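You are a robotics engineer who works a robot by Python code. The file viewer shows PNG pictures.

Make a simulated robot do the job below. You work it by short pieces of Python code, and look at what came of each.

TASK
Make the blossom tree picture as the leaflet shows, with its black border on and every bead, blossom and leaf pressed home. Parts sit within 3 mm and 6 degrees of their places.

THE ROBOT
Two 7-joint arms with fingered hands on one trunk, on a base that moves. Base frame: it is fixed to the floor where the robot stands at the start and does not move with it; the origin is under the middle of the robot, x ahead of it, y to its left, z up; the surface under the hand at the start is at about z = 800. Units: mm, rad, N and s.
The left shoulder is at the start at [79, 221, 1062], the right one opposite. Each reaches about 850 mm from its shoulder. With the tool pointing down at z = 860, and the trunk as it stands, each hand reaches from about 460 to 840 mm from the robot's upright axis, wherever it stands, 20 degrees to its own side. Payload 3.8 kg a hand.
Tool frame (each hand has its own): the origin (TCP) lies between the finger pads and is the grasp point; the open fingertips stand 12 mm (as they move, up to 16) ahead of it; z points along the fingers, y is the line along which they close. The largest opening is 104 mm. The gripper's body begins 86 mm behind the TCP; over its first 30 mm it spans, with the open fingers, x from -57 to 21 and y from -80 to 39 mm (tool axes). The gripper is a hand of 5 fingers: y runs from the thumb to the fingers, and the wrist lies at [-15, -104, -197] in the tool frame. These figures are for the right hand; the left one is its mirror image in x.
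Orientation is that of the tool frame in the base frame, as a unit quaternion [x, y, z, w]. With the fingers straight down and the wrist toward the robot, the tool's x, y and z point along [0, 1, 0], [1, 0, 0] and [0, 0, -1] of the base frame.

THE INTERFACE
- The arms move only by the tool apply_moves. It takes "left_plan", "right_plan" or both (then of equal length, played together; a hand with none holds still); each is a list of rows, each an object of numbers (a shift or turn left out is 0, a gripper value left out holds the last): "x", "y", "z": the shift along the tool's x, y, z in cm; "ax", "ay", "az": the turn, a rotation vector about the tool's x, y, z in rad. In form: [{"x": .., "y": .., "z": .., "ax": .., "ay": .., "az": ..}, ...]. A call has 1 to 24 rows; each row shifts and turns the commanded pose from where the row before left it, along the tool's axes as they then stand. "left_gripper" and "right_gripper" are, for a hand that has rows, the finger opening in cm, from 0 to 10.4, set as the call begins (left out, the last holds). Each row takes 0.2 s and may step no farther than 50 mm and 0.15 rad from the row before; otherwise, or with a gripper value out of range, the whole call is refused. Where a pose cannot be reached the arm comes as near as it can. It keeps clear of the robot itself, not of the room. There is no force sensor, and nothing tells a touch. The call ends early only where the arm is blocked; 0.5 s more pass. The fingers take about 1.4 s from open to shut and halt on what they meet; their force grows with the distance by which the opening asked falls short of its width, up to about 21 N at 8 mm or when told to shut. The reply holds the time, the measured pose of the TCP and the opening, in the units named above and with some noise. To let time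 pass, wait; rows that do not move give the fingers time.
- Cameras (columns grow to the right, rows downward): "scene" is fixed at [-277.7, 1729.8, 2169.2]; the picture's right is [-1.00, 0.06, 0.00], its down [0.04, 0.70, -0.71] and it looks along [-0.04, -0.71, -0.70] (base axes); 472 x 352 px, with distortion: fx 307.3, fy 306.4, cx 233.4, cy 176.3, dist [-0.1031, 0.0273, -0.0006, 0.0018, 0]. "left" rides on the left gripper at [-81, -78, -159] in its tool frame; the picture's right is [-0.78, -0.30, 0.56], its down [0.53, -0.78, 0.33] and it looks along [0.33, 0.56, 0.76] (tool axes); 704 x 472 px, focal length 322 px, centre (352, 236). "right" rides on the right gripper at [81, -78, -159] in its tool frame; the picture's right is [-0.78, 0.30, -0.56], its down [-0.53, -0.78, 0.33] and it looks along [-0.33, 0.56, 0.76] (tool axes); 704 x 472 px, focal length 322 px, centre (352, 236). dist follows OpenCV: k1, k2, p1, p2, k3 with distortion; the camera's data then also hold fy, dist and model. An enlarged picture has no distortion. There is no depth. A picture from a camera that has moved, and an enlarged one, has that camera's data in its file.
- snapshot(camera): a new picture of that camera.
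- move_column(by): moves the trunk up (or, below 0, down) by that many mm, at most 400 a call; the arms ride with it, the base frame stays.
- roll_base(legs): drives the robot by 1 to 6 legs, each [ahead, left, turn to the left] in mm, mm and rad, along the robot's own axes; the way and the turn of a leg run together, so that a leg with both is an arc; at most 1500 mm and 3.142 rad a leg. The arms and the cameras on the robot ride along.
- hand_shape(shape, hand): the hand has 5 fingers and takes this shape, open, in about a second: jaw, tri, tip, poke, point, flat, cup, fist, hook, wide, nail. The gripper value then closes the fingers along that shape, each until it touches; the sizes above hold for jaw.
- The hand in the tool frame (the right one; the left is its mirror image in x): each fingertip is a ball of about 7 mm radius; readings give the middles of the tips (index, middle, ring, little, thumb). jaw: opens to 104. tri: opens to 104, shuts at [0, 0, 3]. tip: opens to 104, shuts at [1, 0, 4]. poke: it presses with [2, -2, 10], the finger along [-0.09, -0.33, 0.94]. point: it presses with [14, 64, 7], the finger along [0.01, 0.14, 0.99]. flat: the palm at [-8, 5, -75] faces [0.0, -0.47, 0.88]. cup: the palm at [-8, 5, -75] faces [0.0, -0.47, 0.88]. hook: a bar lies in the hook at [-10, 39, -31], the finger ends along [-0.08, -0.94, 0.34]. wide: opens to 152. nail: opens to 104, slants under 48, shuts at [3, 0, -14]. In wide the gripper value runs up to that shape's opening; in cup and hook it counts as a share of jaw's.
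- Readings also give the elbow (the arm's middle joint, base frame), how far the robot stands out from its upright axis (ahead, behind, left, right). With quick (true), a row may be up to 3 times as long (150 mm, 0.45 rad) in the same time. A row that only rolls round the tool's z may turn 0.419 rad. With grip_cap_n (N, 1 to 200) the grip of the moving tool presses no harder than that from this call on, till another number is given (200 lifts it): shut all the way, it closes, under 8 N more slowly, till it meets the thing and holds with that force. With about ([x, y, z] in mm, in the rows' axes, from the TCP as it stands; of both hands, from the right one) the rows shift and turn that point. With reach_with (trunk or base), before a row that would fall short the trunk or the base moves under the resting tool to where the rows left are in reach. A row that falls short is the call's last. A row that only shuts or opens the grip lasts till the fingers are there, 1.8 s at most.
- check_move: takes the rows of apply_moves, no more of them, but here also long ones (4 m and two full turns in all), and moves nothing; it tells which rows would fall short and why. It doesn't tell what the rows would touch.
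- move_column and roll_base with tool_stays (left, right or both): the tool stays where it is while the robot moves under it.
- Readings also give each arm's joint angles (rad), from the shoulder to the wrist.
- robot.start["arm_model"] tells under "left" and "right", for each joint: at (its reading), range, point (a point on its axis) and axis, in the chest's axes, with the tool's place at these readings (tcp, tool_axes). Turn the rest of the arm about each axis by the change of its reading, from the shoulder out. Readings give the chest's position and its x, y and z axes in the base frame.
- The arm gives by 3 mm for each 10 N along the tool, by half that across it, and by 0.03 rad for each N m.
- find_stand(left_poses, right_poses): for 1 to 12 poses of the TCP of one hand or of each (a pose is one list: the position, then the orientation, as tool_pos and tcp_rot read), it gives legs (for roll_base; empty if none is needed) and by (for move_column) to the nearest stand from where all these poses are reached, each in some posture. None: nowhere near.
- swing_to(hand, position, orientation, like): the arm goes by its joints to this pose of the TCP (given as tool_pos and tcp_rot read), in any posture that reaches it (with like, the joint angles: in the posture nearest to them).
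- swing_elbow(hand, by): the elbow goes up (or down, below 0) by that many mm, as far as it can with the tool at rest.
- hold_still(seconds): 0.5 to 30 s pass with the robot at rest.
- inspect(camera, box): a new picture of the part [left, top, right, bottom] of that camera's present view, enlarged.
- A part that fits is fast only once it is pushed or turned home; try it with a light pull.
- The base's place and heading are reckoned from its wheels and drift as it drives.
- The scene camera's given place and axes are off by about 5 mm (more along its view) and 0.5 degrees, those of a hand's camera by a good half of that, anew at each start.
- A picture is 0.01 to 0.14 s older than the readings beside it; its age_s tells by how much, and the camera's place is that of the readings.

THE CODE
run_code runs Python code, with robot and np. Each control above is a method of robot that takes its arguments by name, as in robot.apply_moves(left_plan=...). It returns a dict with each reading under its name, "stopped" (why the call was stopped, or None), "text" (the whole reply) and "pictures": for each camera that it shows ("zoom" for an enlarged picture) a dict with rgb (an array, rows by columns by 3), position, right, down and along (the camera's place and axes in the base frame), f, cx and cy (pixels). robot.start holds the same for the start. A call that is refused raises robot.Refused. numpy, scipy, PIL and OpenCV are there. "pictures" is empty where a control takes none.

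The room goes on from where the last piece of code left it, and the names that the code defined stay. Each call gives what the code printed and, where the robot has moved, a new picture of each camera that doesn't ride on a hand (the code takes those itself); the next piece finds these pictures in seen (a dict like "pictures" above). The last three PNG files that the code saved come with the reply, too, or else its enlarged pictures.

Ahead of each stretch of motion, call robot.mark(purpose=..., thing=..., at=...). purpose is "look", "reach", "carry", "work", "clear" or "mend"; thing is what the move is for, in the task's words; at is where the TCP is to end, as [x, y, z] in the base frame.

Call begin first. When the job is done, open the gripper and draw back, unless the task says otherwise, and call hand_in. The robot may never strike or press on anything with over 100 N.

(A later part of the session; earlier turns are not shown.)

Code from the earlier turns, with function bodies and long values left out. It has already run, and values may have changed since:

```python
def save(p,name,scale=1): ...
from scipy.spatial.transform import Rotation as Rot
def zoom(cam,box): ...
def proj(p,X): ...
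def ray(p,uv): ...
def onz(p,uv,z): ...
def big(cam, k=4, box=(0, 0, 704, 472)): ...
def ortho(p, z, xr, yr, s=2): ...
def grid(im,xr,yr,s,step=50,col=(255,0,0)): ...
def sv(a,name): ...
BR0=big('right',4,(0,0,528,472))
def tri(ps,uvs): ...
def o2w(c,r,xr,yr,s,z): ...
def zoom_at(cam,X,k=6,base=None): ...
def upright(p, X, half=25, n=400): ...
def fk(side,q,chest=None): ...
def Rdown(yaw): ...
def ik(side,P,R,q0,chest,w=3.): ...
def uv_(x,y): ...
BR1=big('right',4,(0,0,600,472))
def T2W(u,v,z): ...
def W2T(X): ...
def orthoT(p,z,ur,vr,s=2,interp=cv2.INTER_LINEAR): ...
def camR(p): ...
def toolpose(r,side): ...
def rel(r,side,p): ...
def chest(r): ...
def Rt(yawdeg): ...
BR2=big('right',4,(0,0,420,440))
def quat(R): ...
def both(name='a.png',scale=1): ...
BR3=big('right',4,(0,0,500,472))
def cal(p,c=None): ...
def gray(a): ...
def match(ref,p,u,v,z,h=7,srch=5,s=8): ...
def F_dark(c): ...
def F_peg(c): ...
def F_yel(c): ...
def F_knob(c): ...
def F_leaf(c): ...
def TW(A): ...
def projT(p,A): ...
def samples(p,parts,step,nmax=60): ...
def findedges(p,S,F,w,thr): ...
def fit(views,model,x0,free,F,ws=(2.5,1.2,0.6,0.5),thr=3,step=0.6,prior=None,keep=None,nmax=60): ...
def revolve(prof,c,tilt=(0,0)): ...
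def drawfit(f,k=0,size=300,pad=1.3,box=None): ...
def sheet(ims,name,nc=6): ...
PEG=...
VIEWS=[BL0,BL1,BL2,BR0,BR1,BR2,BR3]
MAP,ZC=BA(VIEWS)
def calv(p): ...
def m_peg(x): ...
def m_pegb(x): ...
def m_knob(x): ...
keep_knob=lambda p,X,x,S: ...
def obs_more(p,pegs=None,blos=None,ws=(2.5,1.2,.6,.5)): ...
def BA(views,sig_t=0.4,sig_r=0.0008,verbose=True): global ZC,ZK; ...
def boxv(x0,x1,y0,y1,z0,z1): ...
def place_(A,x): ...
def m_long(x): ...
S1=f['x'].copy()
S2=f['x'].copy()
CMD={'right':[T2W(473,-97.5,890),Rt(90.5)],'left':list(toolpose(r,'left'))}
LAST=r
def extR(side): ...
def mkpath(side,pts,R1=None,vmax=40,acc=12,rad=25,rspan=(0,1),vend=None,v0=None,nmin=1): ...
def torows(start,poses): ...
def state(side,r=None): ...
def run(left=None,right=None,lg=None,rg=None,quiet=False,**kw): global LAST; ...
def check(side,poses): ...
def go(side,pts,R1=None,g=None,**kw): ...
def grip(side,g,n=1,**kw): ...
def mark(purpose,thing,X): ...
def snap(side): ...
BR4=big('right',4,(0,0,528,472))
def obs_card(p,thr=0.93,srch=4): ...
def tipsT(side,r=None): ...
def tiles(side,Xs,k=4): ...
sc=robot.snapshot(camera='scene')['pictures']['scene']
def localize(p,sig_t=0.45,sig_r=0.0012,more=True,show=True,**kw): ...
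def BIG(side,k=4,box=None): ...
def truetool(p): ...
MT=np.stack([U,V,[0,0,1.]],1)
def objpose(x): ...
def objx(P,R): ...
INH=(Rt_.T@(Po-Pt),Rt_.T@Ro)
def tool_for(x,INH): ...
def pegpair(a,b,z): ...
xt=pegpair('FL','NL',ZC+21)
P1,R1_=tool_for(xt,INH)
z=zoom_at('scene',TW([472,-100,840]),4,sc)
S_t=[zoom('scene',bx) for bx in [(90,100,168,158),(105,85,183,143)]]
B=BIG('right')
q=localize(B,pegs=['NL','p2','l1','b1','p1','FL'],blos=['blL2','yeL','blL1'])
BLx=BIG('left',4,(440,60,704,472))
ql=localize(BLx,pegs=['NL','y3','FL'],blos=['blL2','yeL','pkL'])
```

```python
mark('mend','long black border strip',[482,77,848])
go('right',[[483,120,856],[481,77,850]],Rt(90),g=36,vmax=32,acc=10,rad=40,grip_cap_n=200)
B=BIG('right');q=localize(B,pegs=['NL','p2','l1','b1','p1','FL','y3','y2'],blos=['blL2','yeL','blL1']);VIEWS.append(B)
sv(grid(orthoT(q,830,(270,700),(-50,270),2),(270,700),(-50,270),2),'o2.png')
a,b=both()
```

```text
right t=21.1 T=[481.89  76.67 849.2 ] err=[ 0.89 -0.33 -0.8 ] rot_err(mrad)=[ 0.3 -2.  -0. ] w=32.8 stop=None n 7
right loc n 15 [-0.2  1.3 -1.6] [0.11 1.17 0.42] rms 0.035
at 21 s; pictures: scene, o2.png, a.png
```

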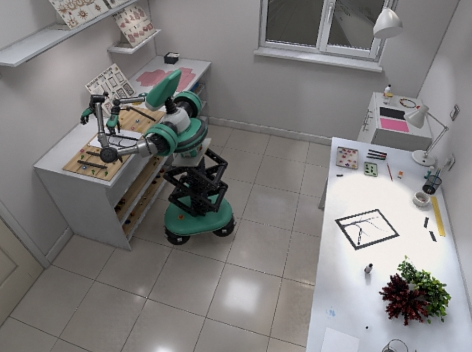

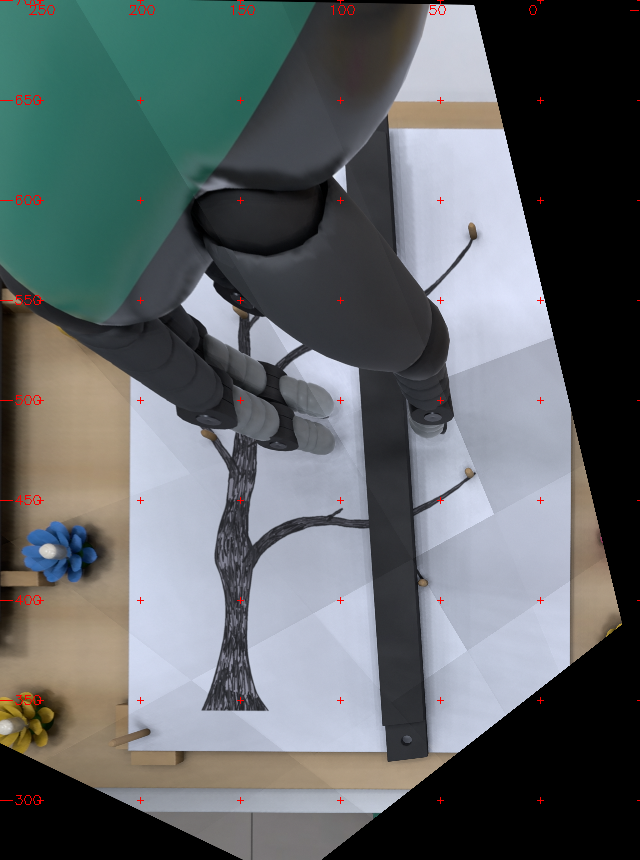

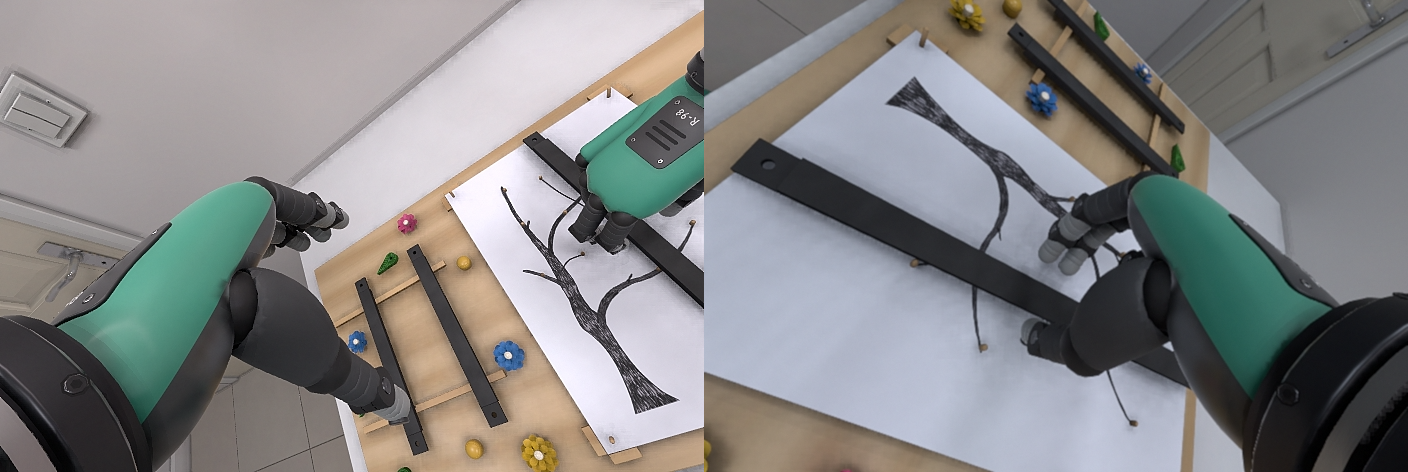

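```python
BLx=BIG('left',4,(440,60,704,472));ql=localize(BLx,pegs=['NL','y3','FL','p1','b1','p2','l1','FR'],blos=['blL2','yeL','pkL']);VIEWS.append(BLx)
BA(VIEWS,sig_t=0.7,sig_r=0.0012)
q=calv(B);ql=calv(BLx)
f=fit([q,ql],m_long,[484,77,ZC+6,0.065,0,0,*S1[6:]],[0,1,2,3,4,5],F_dark,ws=(5,3,2,1,.6,.5));print(f['x'].round(4),f['rms'],f['n'],f['inl'])
sv(np.hstack([drawfit(f,0,700,pad=1.1),drawfit(f,1,700,pad=1.1)]),'z1.png')
Pt,Rt_=truetool(B);print(W2T(Pt),LAST['right_fingertips'])
```

```text
left loc n 22 [-1.3  0.8 -3.9] [0.33 0.11 0.24] rms 0.04
L [-2.49 -3.16 -0.22  1.42 -0.01  1.62] [1.3  1.03 1.59 1.37 0.98 1.73]
R [-1.72  1.74 -0.09  1.02  0.73 -2.04] [1.11 0.75 1.44 1.27 0.84 1.7 ]
zc,zk [818.33 827.22] 2.25
left [-1.  -0.2 -1.1] [0.09 0.34 1.06] rms 0.06 14
left [ 1.1 -0.3  1.7] [-0.35  0.05 -0.59] rms 0.039 31
left [ 0.7 -0.2  1.9] [-0.01 -0.41 -0.38] rms 0.037 31
right [ 1.4 -0.9 -0.5] [-0.78 -0.62  0.48] rms 0.089 27
right [-1.5 -0.6  1. ] [ 0.2   0.18 -0.63] rms 0.047 29
right [-2.  -1.3  0.9] [0.54 0.14 0.15] rms 0.053 28
right [ 1.3 -0.3  0.3] [0.67 0.64 0.55] rms 0.047 29
right [ 1.5 -0.2  0.1] [-0.04  0.12 -0.8 ] rms 0.065 28
right [ 0.1  2.1 -1.3] [-0.83  0.08  0.45] rms 0.054 28
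right [-1.4 -0.3  0.8] [ 0.28 -0.62 -0.3 ] rms 0.056 27
right [ 0.8  0.2 -0.4] [-0.02 -1.57 -0.14] rms 0.048 28
right [-0.3  0.7  0.3] [ 0.14  0.55 -0.42] rms 0.064 19
right [-0.1  0.9 -1.2] [-0.19  0.8   0.5 ] rms 0.027 15
left [-1.   0.6 -2.9] [0.34 0.02 0.11] rms 0.034 22
[ 4.818893e+02  7.862100e+01  8.243928e+02  5.750000e-02 -2.500000e-02
  1.495000e-01  3.301814e+02  1.993410e+01  6.930200e+00] 0.03615173381743375 [202, 114] 0.477797513321492
[481.40373818  76.04388052 849.38922657] [[7.9, 24.4, 4.3], [-8.7, 25.4, 4.3], [-25.0, -6.6, -55.0], [-36.1, -7.8, -62.1], [-0.2, -24.8, 3.5]]
at 21 s; pictures: z1.png
```

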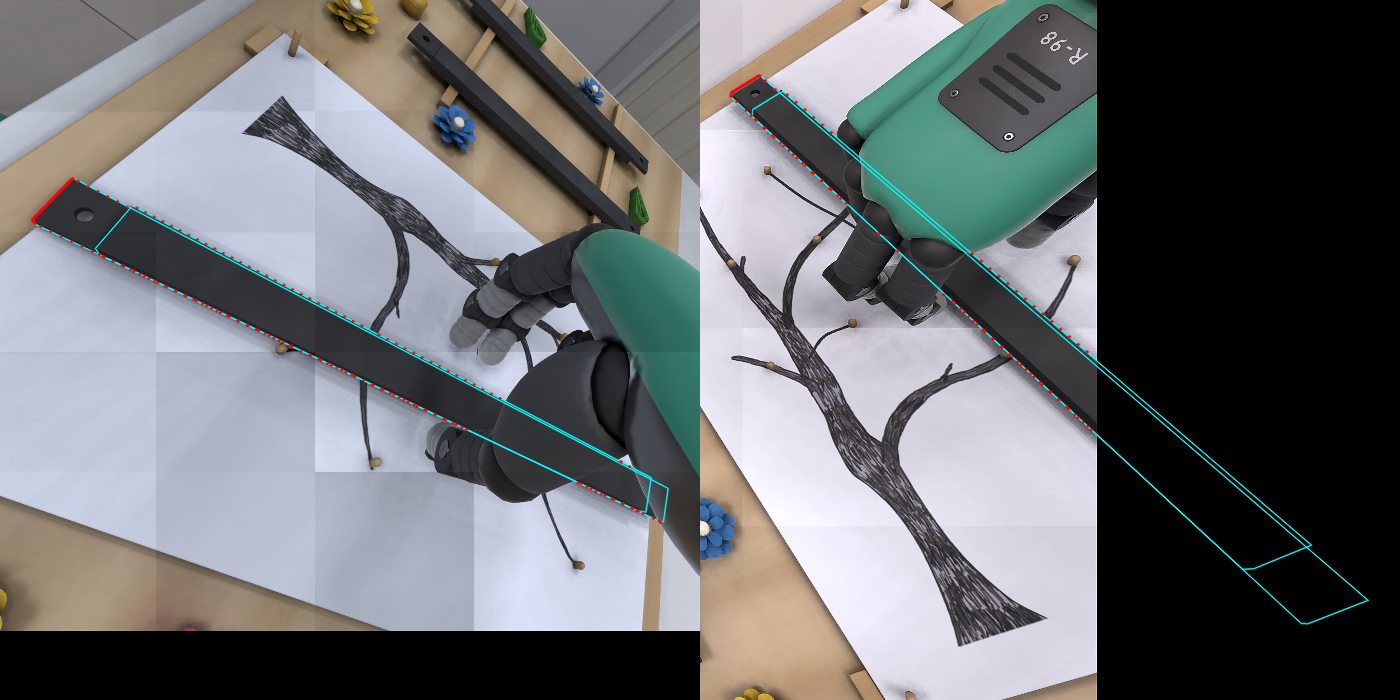

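```python
xs=f['x'][:6].copy();xs[5]=0.13
Po,Ro=objpose(xs);Rg=Ro@MT.T@Rt(90);Pg=Po+Ro@np.array([0,0.3,7.6]);print(W2T(Pg))
tg=W2T(Pg)+np.array([-0.5,0.5,0.7])
mark('mend','long black border strip',tg)
go('right',[tg+np.array([0,-1,8]),tg],Rg,g=30,vmax=7,acc=4,rad=4,rspan=(0,0.6))
print(LAST['right_fingertips']);print(tipsT('right').round(1))
z=zoom('right',[300,215,460,375]);save(z,'z1.png',1.2)
```

```text
[481.73991433  77.92353032 831.96523456]
right t=22.1 T=[482.32  78.5  833.2 ] err=[1.08 0.08 0.53] rot_err(mrad)=[-0.6 -3.8  0.9] w=29.6 stop=None n 4
[[8.9, 21.7, 3.3], [-9.1, 22.0, 3.9], [-25.0, -6.6, -55.0], [-36.1, -7.8, -62.1], [0.2, -22.3, 2.3]]
[[472.2  99.9 832.5]
 [490.1 101.3 832.4]
 [506.5  66.3 887.6]
 [517.5  64.8 894.8]
 [483.5  56.7 828. ]]
at 22 s; pictures: scene, z1.png
```

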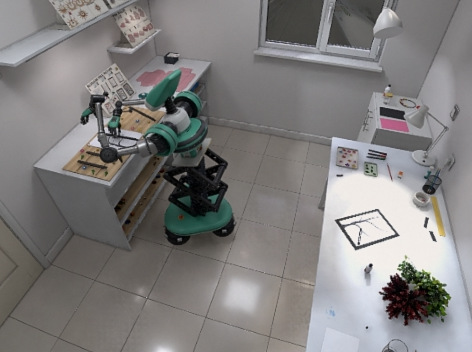

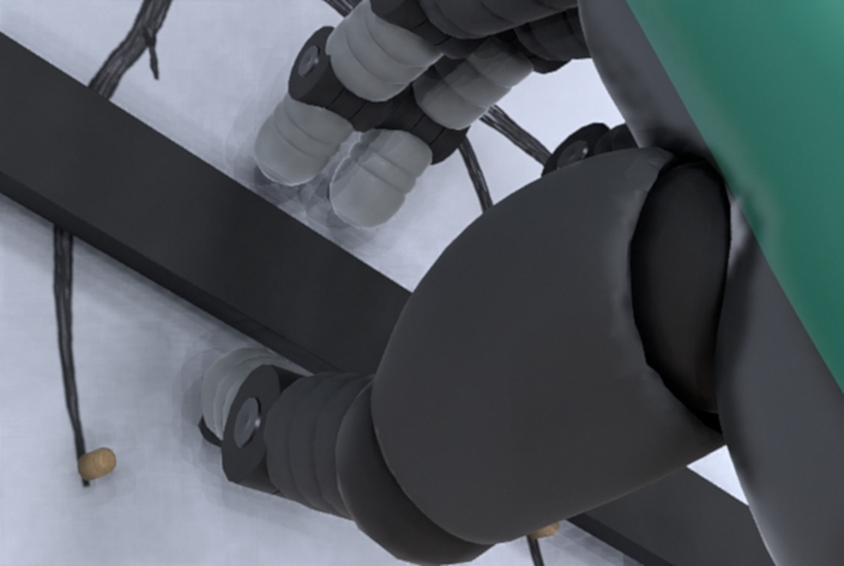

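```python
Pc,Rc=CMD['right']
run(right=[(Pc+np.array([0,0,-1.5]),Rc)]*4,rg=10,grip_cap_n=8)
print(LAST['right_fingertips']);print(tipsT('right').round(1))
z=zoom('right',[310,225,427,303]);save(z,'z2.png',1.5)
z=zoom('right',[290,280,407,358]);save(z,'z1.png',1.5)
```

```text
right t=23.3 T=[483.01  78.64 831.6 ] err=[1.77 0.21 0.43] rot_err(mrad)=[-2.6 -4.3  2.8] w=16.0 stop=None n 4
[[8.8, 13.6, 4.1], [-8.2, 13.9, 3.9], [-24.8, -7.1, -57.6], [-36.0, -7.6, -65.0], [0.0, -16.9, 2.9]]
[[473.5  92.1 829. ]
 [490.4  93.4 829.7]
 [507.   65.7 888.5]
 [518.   64.9 896.1]
 [484.1  62.3 826.6]]
at 23 s; pictures: scene, z2.png, z1.png
```

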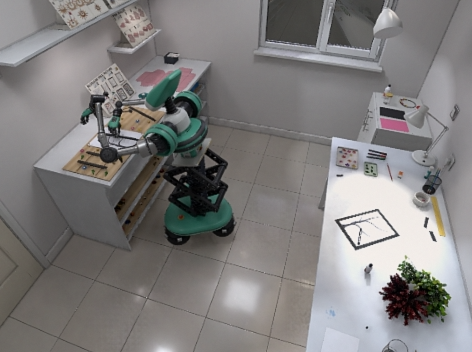

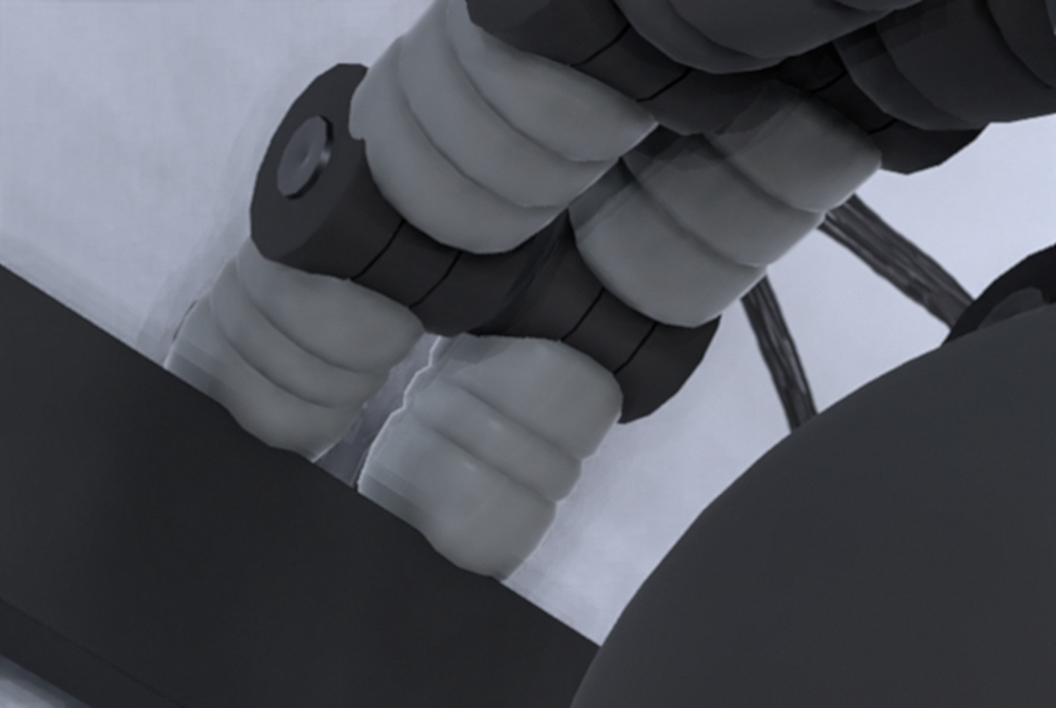

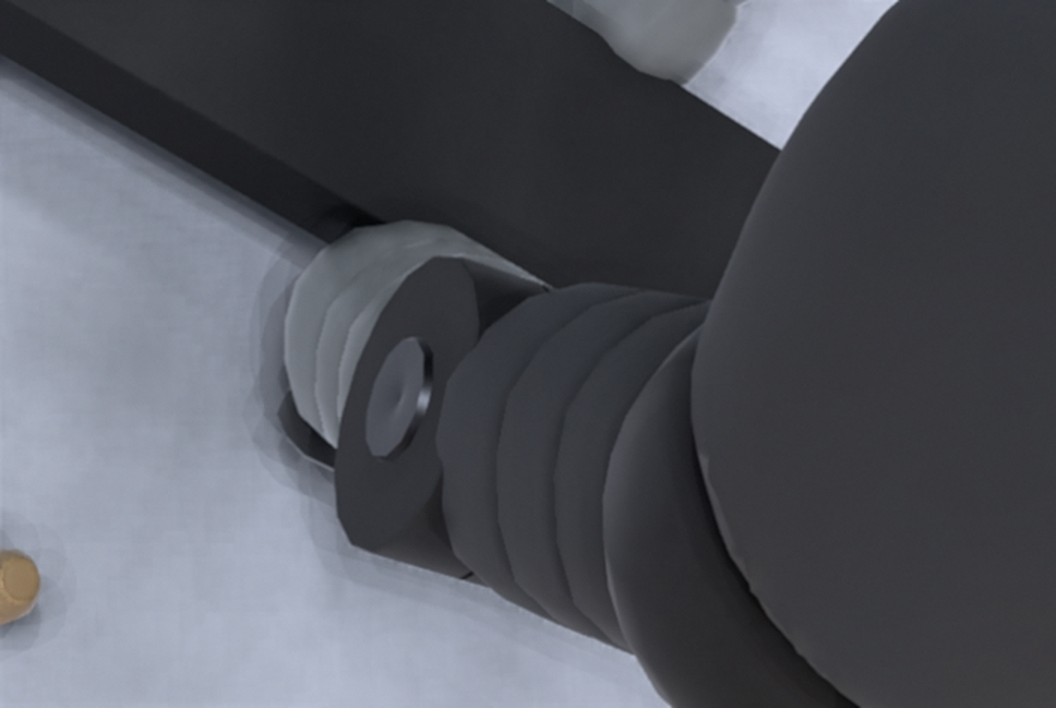

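```python
mark('carry','long black border strip',[485,207,848])
go('right',[[481.3,78.5,842],[482,90,848]],Rt(90),vmax=8,acc=4,rad=8,rspan=(0.3,1))
print(LAST['right_fingertips'])
B=BIG('right');q=localize(B,pegs=['NL','p2','l1','b1','p1','FL','y3','y2'],blos=['blL2','yeL','blL1']);VIEWS.append(B)
BLx=BIG('left',4,(440,60,704,472));ql=localize(BLx,pegs=['NL','y3','FL','p1','b1','p2','l1','FR'],blos=['blL2','yeL','pkL'])
f=fit([q,ql],m_long,[482,90,841,0.0,0,0,*S1[6:]],[0,1,2,3,4,5],F_dark,ws=(7,5,3,2,1,.6,.5));print(f['x'].round(4),f['rms'],f['n'],f['inl'])
sv(np.hstack([drawfit(f,0,700,pad=1.1),drawfit(f,1,700,pad=1.1)]),'z1.png')
Pt,Rt_=truetool(B);Po,Ro=objpose(f['x']);INH=(Rt_.T@(Po-Pt),Rt_.T@Ro);print(W2T(Pt),INH[0])
```

```text
right t=24.6 T=[482.81  89.67 846.3 ] err=[ 0.81 -0.33 -1.7 ] rot_err(mrad)=[-4.3  1.3  2. ] w=14.8 stop=None n 5
[[8.8, 13.6, 4.1], [-9.8, 14.1, 3.9], [-25.3, -4.6, -65.0], [-37.1, -5.6, -69.5], [0.0, -16.9, 2.9]]
right loc n 14 [ 4.2  2.8 -0.3] [-1.46  1.32 -0.4 ] rms 0.05
left loc n 22 [-1.2  0.7 -2.8] [ 0.25 -0.1   0.26] rms 0.05
[ 4.816895e+02  8.808330e+01  8.391224e+02 -3.300000e-03  1.660000e-02
  2.490000e-02  3.301814e+02  1.993410e+01  6.930200e+00] 0.07117907882570977 [204, 113] 0.48063380281690143
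[481.93710717  88.77710487 847.05879572] [ 0.2470388  -0.68465027  7.93718593]
at 25 s; pictures: scene, z1.png
```

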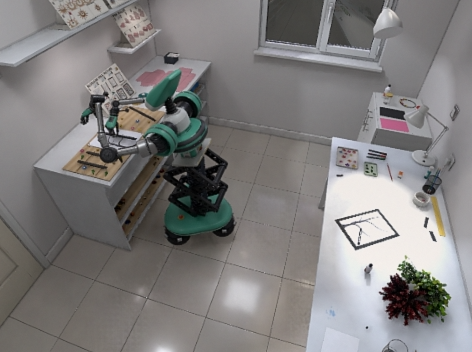

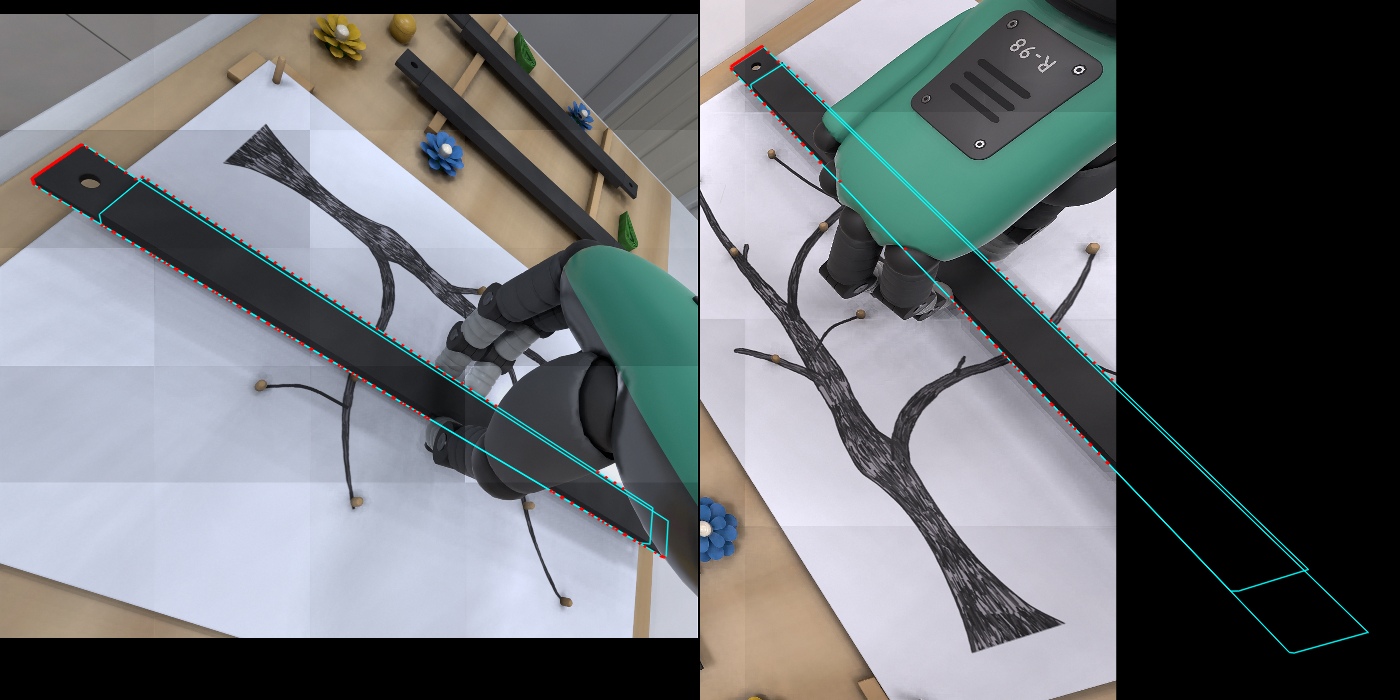

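```python
xt=pegpair('FL','NL',ZC+20);xt[5]=0.01
P1,R1_=tool_for(xt,INH);print(W2T(P1))
mark('carry','long black border strip',W2T(P1))
go('right',[W2T(P1)+np.array([0,-25,4]),W2T(P1)],R1_,vmax=26,acc=8,rad=20,rspan=(0,0.6))
print(LAST['right_fingertips'])
def strip_measure(x0,model,pegsR,pegsL,blosR,blosL,boxL=(420,60,704,472),boxR=None,pegs=('FL','NL'),hd=155.55):
    B=BIG('right',4,boxR);q=localize(B,pegs=pegsR,blos=blosR)
    BLx=BIG('left',4,boxL);ql=localize(BLx,pegs=pegsL,blos=blosL)
    f=fit([q,ql],model,x0,[0,1,2,3,4,5],F_dark,ws=(4,3,2,1,.6,.5));print(f['x'][:6].round(4),round(f['rms'],3),f['n'],round(f['inl'],2))
    for e,k in zip((1,-1),pegs):
        h=place_(np.array([[e*hd,0,0]]),f['x'])[0];print(k,'hole-peg',(h[:2]-PEG[k][:2]).round(2),'bottom over card',(h[2]-ZC).round(2))
    return f,B,BLx
f,B,BLx=strip_measure([*xt,*S1[6:]],m_long,['p2','l1','b1','p1'],['y3','p1','b1','p2','l1'],['blL2','yeL','blL1'],['blL2','yeL','pkL'])
sheet([drawfit(f,k,450,box=place_(boxv(e*135,e*170,-15,15,-20,8),f['x'])) for k in (0,1) for e in (-1,1)],'z1.png')
```

```text
[484.91823644 209.65674592 846.26298532]
right t=26.6 T=[486.81 209.82 844.7 ] err=[ 1.89  0.16 -1.56] rot_err(mrad)=[ 4.5  0.  -1.4] w=14.8 stop=None n 8
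[[8.8, 13.6, 4.1], [-9.8, 14.1, 3.9], [-25.3, -4.6, -65.0], [-37.1, -5.6, -69.5], [0.0, -16.9, 2.9]]
right loc n 14 [-1.5 -1.2  1. ] [ 1.15  2.13 -0.63] rms 0.051
left loc n 14 [-1.1  0.4 -2.7] [ 0.25 -0.17 -0.17] rms 0.05
[ 4.855928e+02  2.081337e+02  8.389020e+02 -4.800000e-03 -3.500000e-03
 -8.000000e-04] 0.052 [204, 261] 0.67
FL hole-peg [ 0.37 -0.99] bottom over card 21.11
NL hole-peg [ 1.21 -0.43] bottom over card 20.02
at 27 s; pictures: scene, z1.png
```

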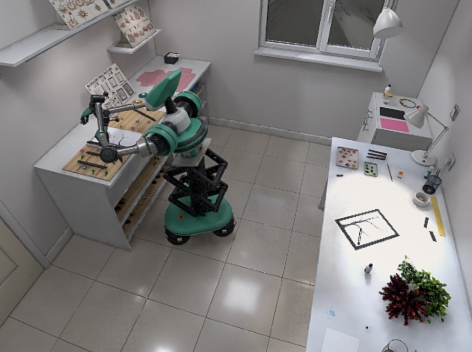

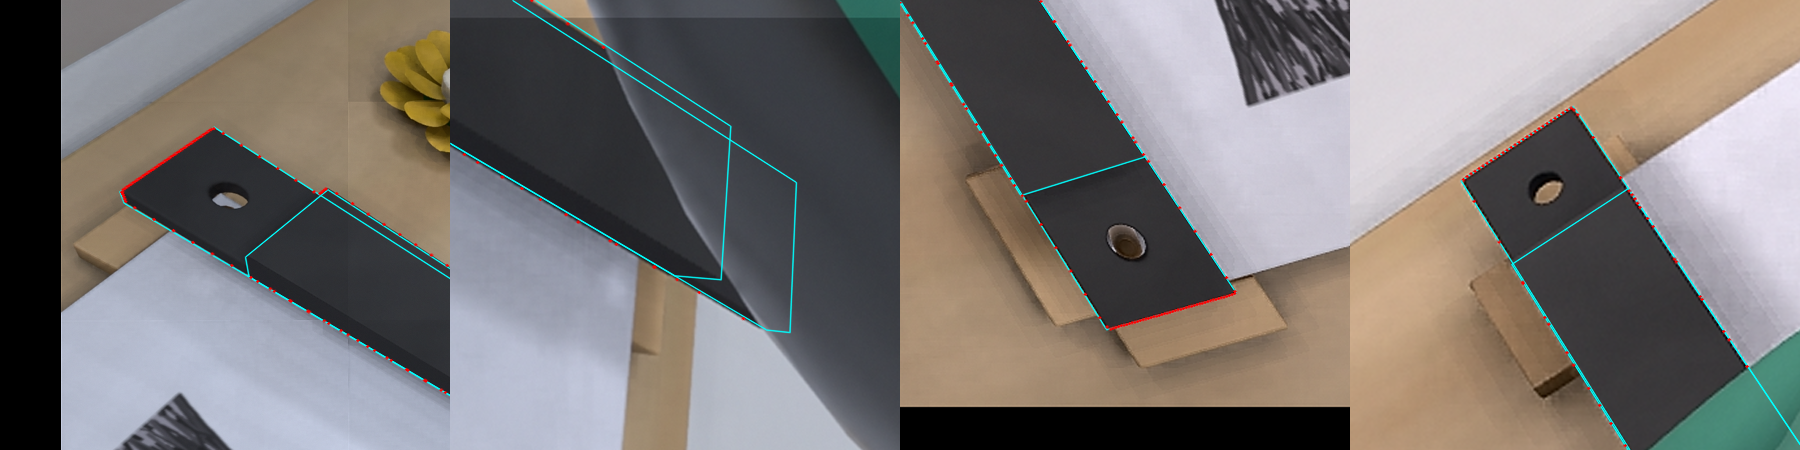

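```python
f0=fit([calv(p) for p in [BR0,BR1,BR2,BR3,BR4]],m_long,[473,-100,ZC-5.7,0.003,0,0,*S1[6:]],[0,1,2,3,6,7,8],F_dark,ws=(4,2,1,.6,.5));print(f0['x'].round(3),f0['rms'],ZC)
S1=f0['x'].copy()
def correct(side,xnow,xgoal,gain=1.0):
    # new command that takes the held thing from xnow to xgoal
    Pn,Rn=objpose(xnow);Pg,Rg=objpose(xgoal);dR=Rot.from_rotvec(gain*Rot.from_matrix(Rg@Rn.T).as_rotvec()).as_matrix()
    Pc,Rc=CMD[side];return Pn+gain*(Pg-Pn)+dR@(Pc-Pn),dR@Rc
xg=pegpair('FL','NL',ZC+17.6);xg[4:6]=f['x'][4:6]
Pn,Rn=correct('right',f['x'][:6],xg)
run(right=[(Pn,Rn)])
f,B,BLx=strip_measure([*xg,*S1[6:]],m_long,['p2','l1','b1','p1'],['y3','p1','b1','p2','l1'],['blL2','yeL','blL1'],['blL2','yeL','pkL'],hd=156)
sheet([drawfit(f,k,450,box=place_(boxv(e*135,e*170,-15,15,-20,8),f['x'])) for k in (0,1) for e in (-1,1)],'z1.png')
```

```text
[ 4.73237e+02 -9.94100e+01  8.12773e+02  6.00000e-03  0.00000e+00
  0.00000e+00  3.30797e+02  1.99690e+01  7.08900e+00] 0.04744224582063621 818.3348284743125
right t=27.1 T=[484.94 210.66 842.4 ] err=[ 0.81  0.29 -0.9 ] rot_err(mrad)=[ 2.9 -2.3 -3.2] w=14.8 stop=None n 1
right loc n 16 [0.9 0.6 0.5] [-0.44  1.   -0.69] rms 0.059
left loc n 14 [ 0.4 -0.  -0.9] [ 0.56 -0.58  0.21] rms 0.051
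[ 4.845268e+02  2.093536e+02  8.353115e+02 -4.600000e-03 -3.600000e-03
  2.600000e-03] 0.044 [204, 261] 0.71
FL hole-peg [-0.24  0.26] bottom over card 17.53
NL hole-peg [-0.31  0.76] bottom over card 16.42
at 27 s; pictures: scene, z1.png
```

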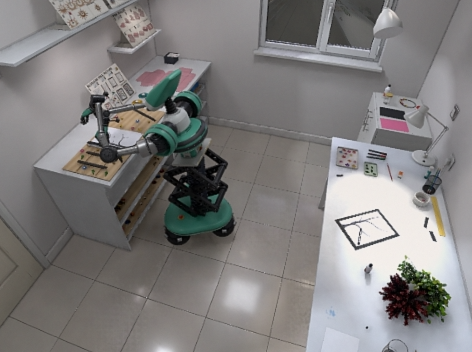

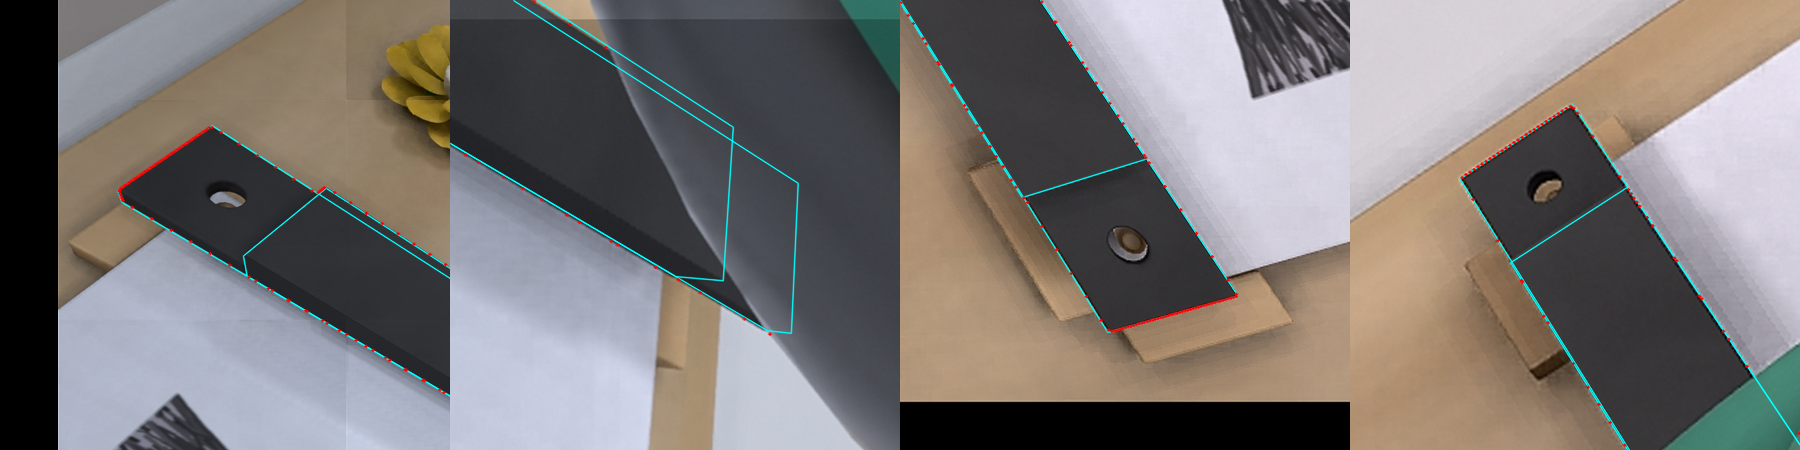

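```python
Pc,Rc=CMD['right']
d=TW([0.15,-0.35,0])
run(right=[(Pc+d+np.array([0,0,-z_]),Rc) for z_ in (2,4.5,8,11.5,13.8)])
xg[2]=ZC+3
f,B,BLx=strip_measure([*xg,*S1[6:]],m_long,['p2','l1','b1','p1'],['y3','p1','b1','p2','l1'],['blL2','yeL','blL1'],['blL2','yeL','pkL'],hd=156)
sheet([drawfit(f,k,450,box=place_(boxv(e*135,e*170,-15,15,-10,18),f['x'])) for k in (0,1) for e in (-1,1)],'z1.png')
```

```text
right t=28.4 T=[484.35 208.98 829.2 ] err=[ 0.08 -1.04 -0.3 ] rot_err(mrad)=[ 4.5  0.  -5.2] w=14.7 stop=None n 5
right loc n 16 [ 0.1 -0.  -0.4] [ 0.21  0.37 -2.15] rms 0.045
left loc n 13 [ 0.5 -0.  -1. ] [ 0.47 -0.41  0.48] rms 0.039
[ 4.841265e+02  2.086938e+02  8.215087e+02 -3.700000e-03  1.600000e-03
 -6.000000e-04] 0.062 [202, 256] 0.64
FL hole-peg [-0.64 -0.25] bottom over card 2.93
NL hole-peg [-0.71 -0.05] bottom over card 3.42
at 28 s; pictures: scene, z1.png
```

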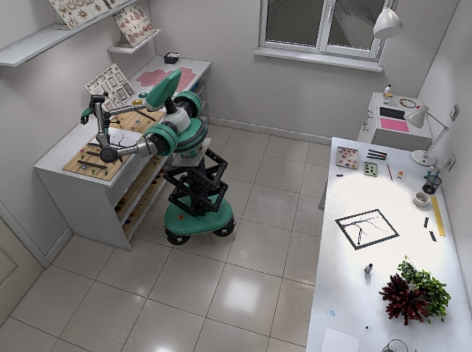

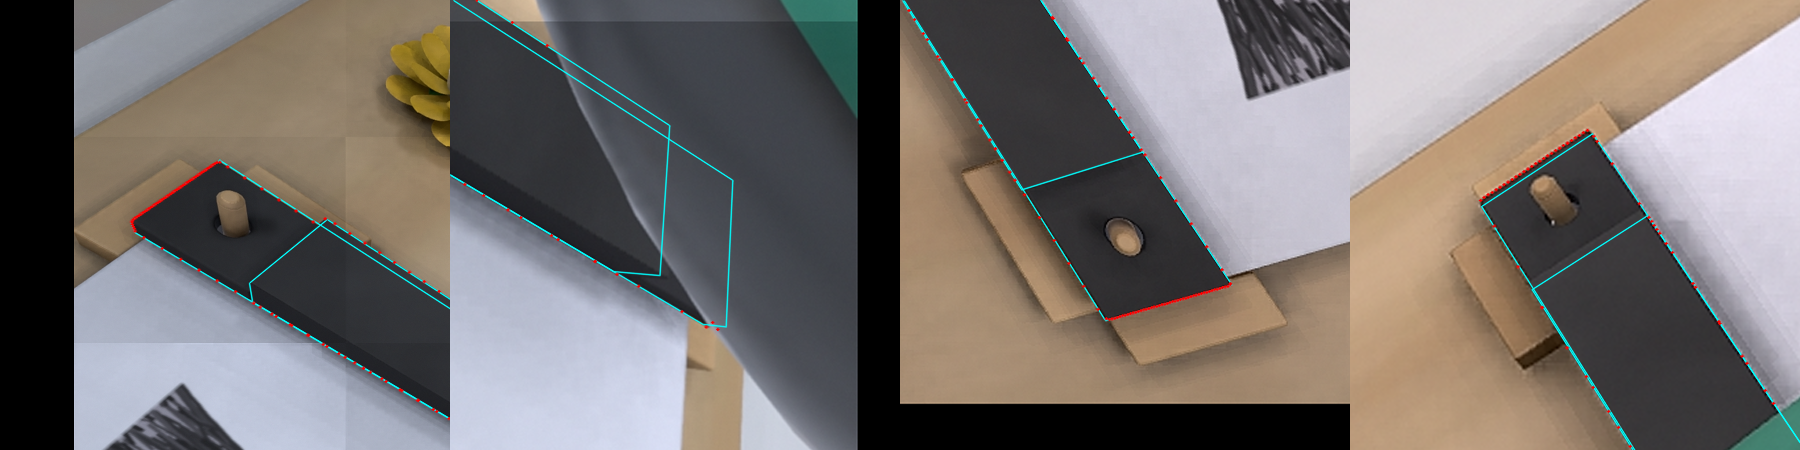

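```python
f0=fit([calv(p) for p in [BR1,BR2]],m_long,[*S2[:2],S1[2],S2[3],0,0,*S1[6:]],[0,1,3],F_dark,ws=(4,2,1,.6,.5));S2=f0['x'].copy();print(S2.round(3))
mark('clear','long black border strip',[484.3,209,850])
grip('right',26,n=2,grip_cap_n=200)
mark('reach','second long black border strip',[S2[0],S2[1],870])
go('right',[[484.3,209.5,872],[S2[0],S2[1],872]],Rt(90+np.degrees(S2[3])),vmax=46,acc=10,v0=6,rad=28,rspan=(0.2,1))
a,b=both()
BLx=BIG('left',4,(420,60,704,472));ql=localize(BLx,pegs=['y3','p1','b1','p2','l1','y1','y2','p3','b2','l2','b3','FR'],blos=['blL2','yeL','pkL'])
f=fit([ql],m_long,[*pegpair('FL','NL',ZC),*S1[6:]],[0,1,2,3,4],F_dark,ws=(3,2,1,.6,.5));print(f['x'][:6].round(4),ZC,f['rms'])
sheet([drawfit(f,k,450,box=place_(boxv(e*135,e*170,-15,15,-10,18),f['x'])) for k in (0,) for e in (-1,1)],'z1.png')
```

```text
[ 4.69980e+02 -2.56762e+02  8.12773e+02 -3.77000e-01  0.00000e+00
  0.00000e+00  3.30797e+02  1.99690e+01  7.08900e+00]
right t=29.7 T=[484.54 209.04 828.9 ] err=[ 0.27 -0.98 -0.6 ] rot_err(mrad)=[ 0.6 -0.7 -5.2] w=27.4 stop=None n 2
right t=33.2 T=[ 470.49 -258.51  871.6 ] err=[ 0.51 -1.74 -0.4 ] rot_err(mrad)=[-2.  -2.   0.3] w=26.9 stop=None n 16
left loc n 28 [ 0.1  0.  -1. ] [ 0.51 -0.46  0.52] rms 0.041
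[ 4.846763e+02  2.087566e+02  8.199625e+02 -9.000000e-04  5.500000e-03
  0.000000e+00] 818.3348284743125 0.02847563292300152
at 33 s; pictures: scene, a.png, z1.png
```

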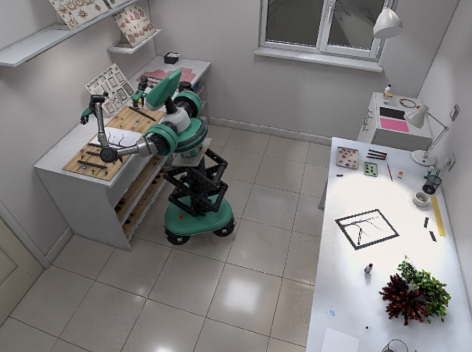

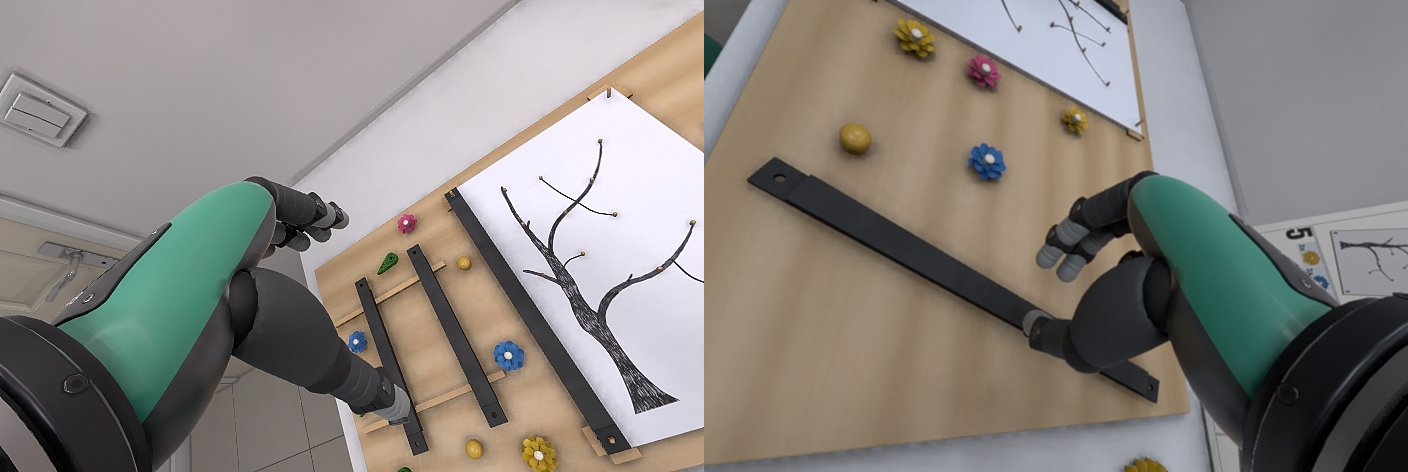

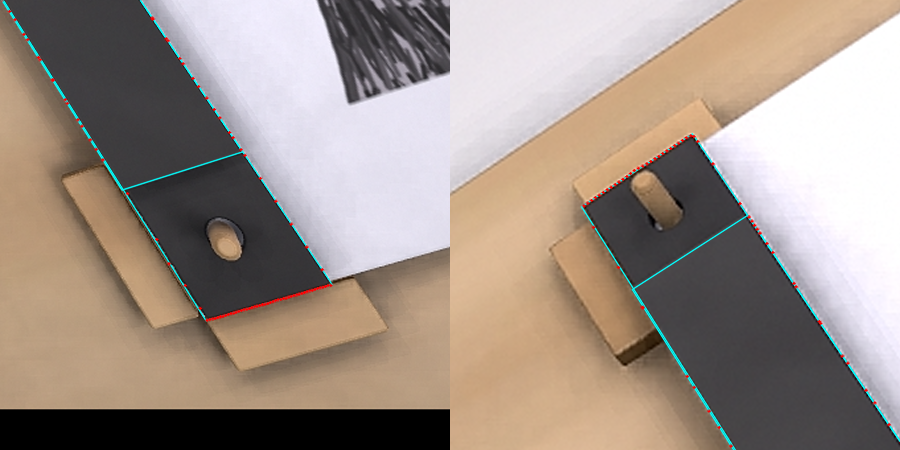

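```python
B=BIG('right',4,(0,0,528,440));q=localize(B,pegs=['y3','b2','FR','l3'],blos=['pkR2','yeR2','blR','yeR1']);VIEWS.append(B)
f=fit([q],m_long,S2,[0,1,3],F_dark,ws=(3,2,1,.6,.5));print(f['x'][:6].round(4),f['rms'],W2T(truetool(B)[0]))
S2=f['x'].copy()
LAST=robot.hand_shape(shape='nail',hand='right');print(LAST['right_fingertips'],state('right'))
Rg=Rt(90+np.degrees(S2[3]))
tg=W2T(TW([S2[0],S2[1],832])-Rg@np.array([3,0,0]))
go('right',[tg],Rg,g=31,vmax=9,acc=6,nmin=6)
print(LAST['right_fingertips']);print(tipsT('right').round(1))
z=zoom('right',[290,190,490,380]);save(z,'z1.png',1.5)
z=zoom_at('scene',TW([470,-257,835]),6,sc);u=upright(z,TW([470,-257,835]),60,700);sv(u['rgb'],'z2.png')
```

```text
right loc n 7 [ 2.9 -0.6  0.2] [ 1.59 -0.16  0.72] rms 0.057
[ 4.701879e+02 -2.566955e+02  8.127729e+02 -3.776000e-01  0.000000e+00
  0.000000e+00] 0.029955827781007728 [ 471.89977558 -257.990031    871.47652816]
[[1.2, 55.8, 2.7], [-8.8, -3.0, -45.2], [-24.6, -6.9, -54.8], [-36.1, -7.9, -62.4], [0.5, -58.5, 2.8]] right t=34.1 T=[ 470.49 -258.19  871.7 ] err=[ 0.51 -1.43 -0.3 ] rot_err(mrad)=[-4.1 -3.9  0.3] w=97.9 stop=None
right t=36.0 T=[ 474.6  -257.52  830.1 ] err=[ 1.62  0.28 -1.9 ] rot_err(mrad)=[-4.  -1.9  0.6] w=33.5 stop=None n 6
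[[2.2, 22.7, -14.4], [-8.8, -3.6, -47.1], [-24.6, -6.9, -54.8], [-36.1, -7.9, -62.4], [1.7, -24.0, -15.3]]
[[ 480.9 -235.5  844.4]
 [ 481.4 -263.9  877.2]
 [ 494.8 -272.8  885. ]
 [ 505.1 -277.9  892.6]
 [ 464.2 -279.1  845.5]]
at 36 s; pictures: scene, z1.png, z2.png
```

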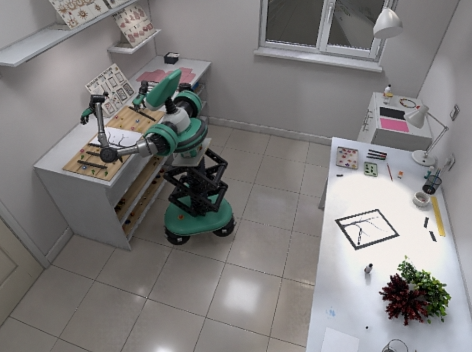

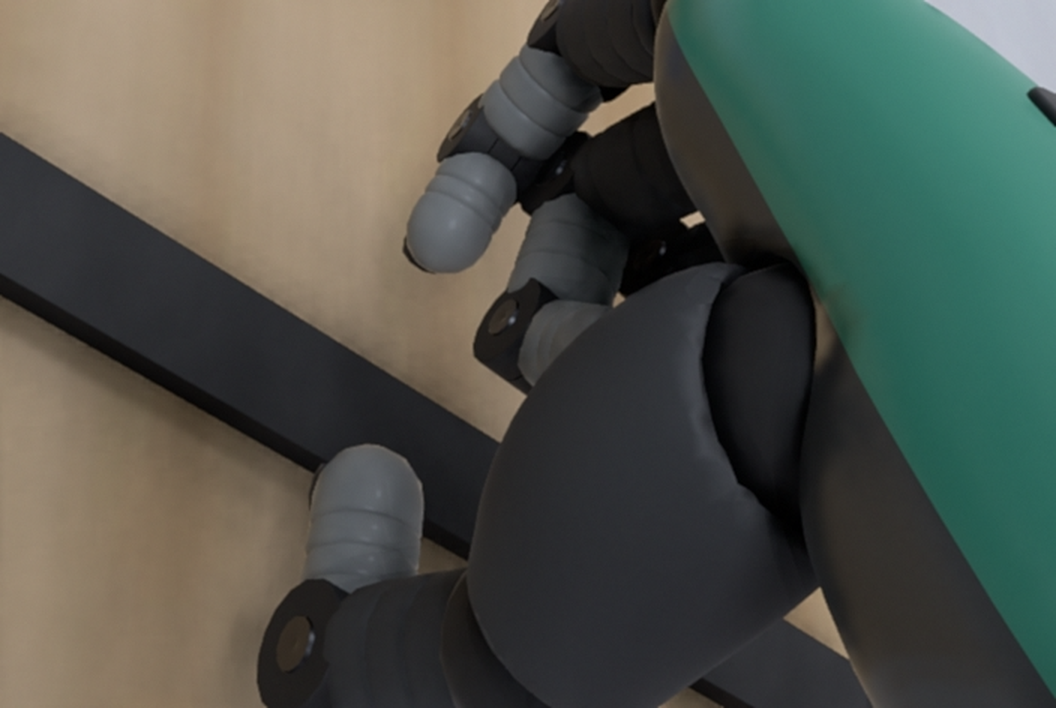

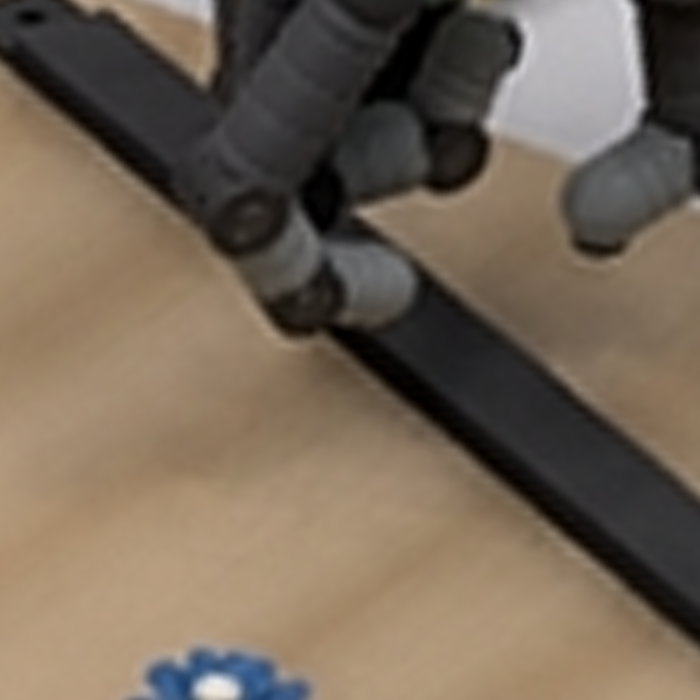

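```python
B=BIG('right',4,(0,0,528,440));q=localize(B,pegs=['y3','b2','FR','l3'],blos=['pkR2','yeR2','blR','yeR1'])
f=fit([q],m_long,S2,[0,1,3],F_dark,ws=(3,2,1,.6,.5));print(f['x'][:6].round(4),f['rms'])
Pt,Rt_=truetool(B);tp=np.array(LAST['right_fingertips']);mid=W2T(Pt+Rt_@((tp[0]+tp[4])/2));print(mid)
d=np.r_[f['x'][:2]-mid[:2],0];print(d)
Pc,Rc=CMD['right'];c=W2T(Pc)+d
mark('reach','second long black border strip',[c[0],c[1],806])
go('right',[[c[0],c[1],820],[c[0],c[1],806.5]],None,vmax=8,acc=4,vend=2,rad=4)
print(LAST['right_fingertips']);print(tipsT('right').round(1))
z=zoom('right',[290,190,490,380]);save(z,'z1.png',1.5)
```

```text
right loc n 4 [ 0.3 -0.  -0.5] [ 1.32 -1.01  0.35] rms 0.043
[ 4.703956e+02 -2.566561e+02  8.127729e+02 -3.777000e-01  0.000000e+00
  0.000000e+00] 0.03708893407424352
[ 472.34901402 -257.97668831  846.3186651 ]
[-1.95345921  1.32059309  0.        ]
right t=37.4 T=[ 471.93 -256.85  805.4 ] err=[ 0.91 -0.37 -1.1 ] rot_err(mrad)=[-4.  -1.9  0.6] w=30.8 stop=None n 5
[[2.1, 23.1, -14.2], [-8.8, -3.6, -47.1], [-24.6, -6.9, -54.8], [-36.1, -7.9, -62.4], [2.2, -21.8, -15.1]]
[[ 478.5 -234.5  819.5]
 [ 478.7 -263.2  852.5]
 [ 492.2 -272.1  860.3]
 [ 502.5 -277.2  867.9]
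 [ 461.8 -276.2  820.6]]
at 37 s; pictures: scene, z1.png
```

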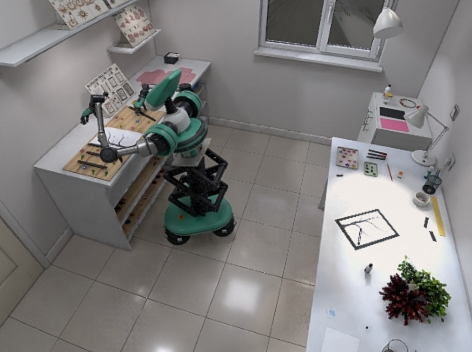

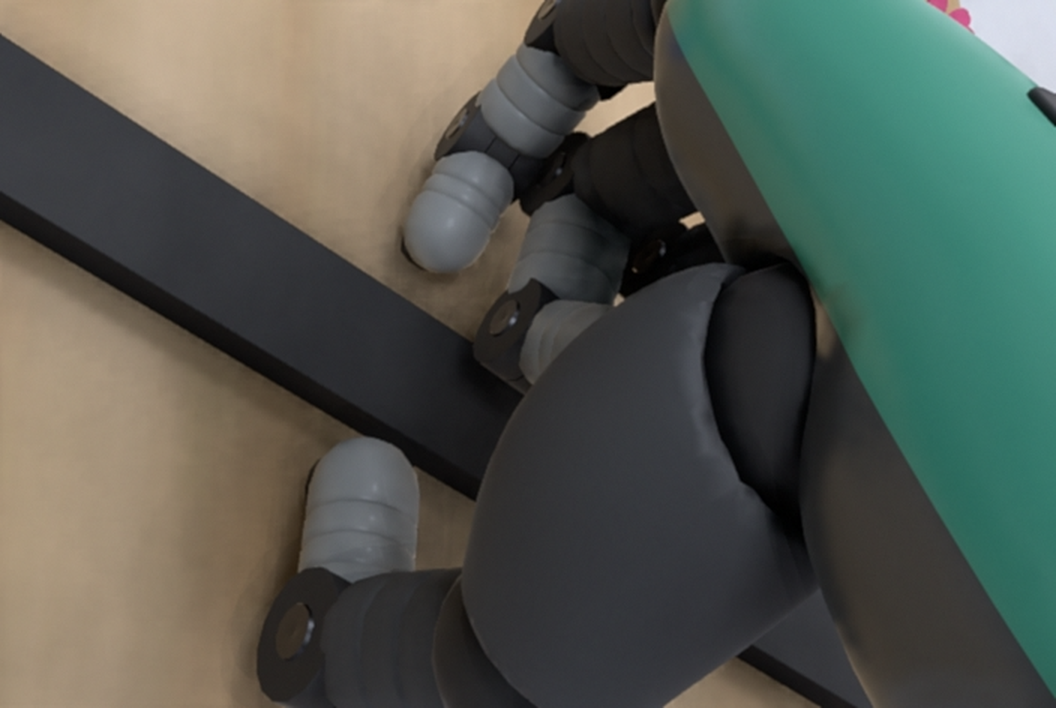

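```python
Pc,Rc=CMD['right']
run(right=[(Pc+np.array([0,0,-2.2]),Rc)])
print(LAST['right_fingertips'])
grip('right',0,grip_cap_n=5)
print(LAST['right_fingertips']);print(tipsT('right').round(1))
z=zoom('right',[310,215,460,345]);save(z,'z1.png',1.5)
z=zoom_at('scene',TW([470,-257,825]),6,sc);u=upright(z,TW([470,-257,825]),50,700);sv(u['rgb'],'z2.png')
```

```text
right t=37.9 T=[ 471.73 -255.33  804.4 ] err=[0.7  1.15 0.1 ] rot_err(mrad)=[-4.1 -3.9  0.6] w=30.9 stop=None n 1
[[2.1, 23.1, -14.2], [-8.8, -3.6, -47.1], [-24.6, -6.9, -54.8], [-36.1, -7.9, -62.4], [2.2, -21.8, -15.1]]
right t=39.4 T=[ 471.7  -255.87  804.4 ] err=[0.68 0.61 0.1 ] rot_err(mrad)=[-2.1 -4.   0.6] w=15.3 stop=None n 1
[[2.9, 14.1, -14.1], [-7.7, -3.4, -53.2], [-25.5, -6.4, -59.2], [-36.1, -7.9, -66.6], [2.7, -16.9, -14.4]]
[[ 474.1 -241.7  818.5]
 [ 477.4 -261.8  857.6]
 [ 492.8 -271.1  863.7]
 [ 502.1 -276.4  871.2]
 [ 462.9 -270.6  818.8]]
at 39 s; pictures: scene, z1.png, z2.png
```

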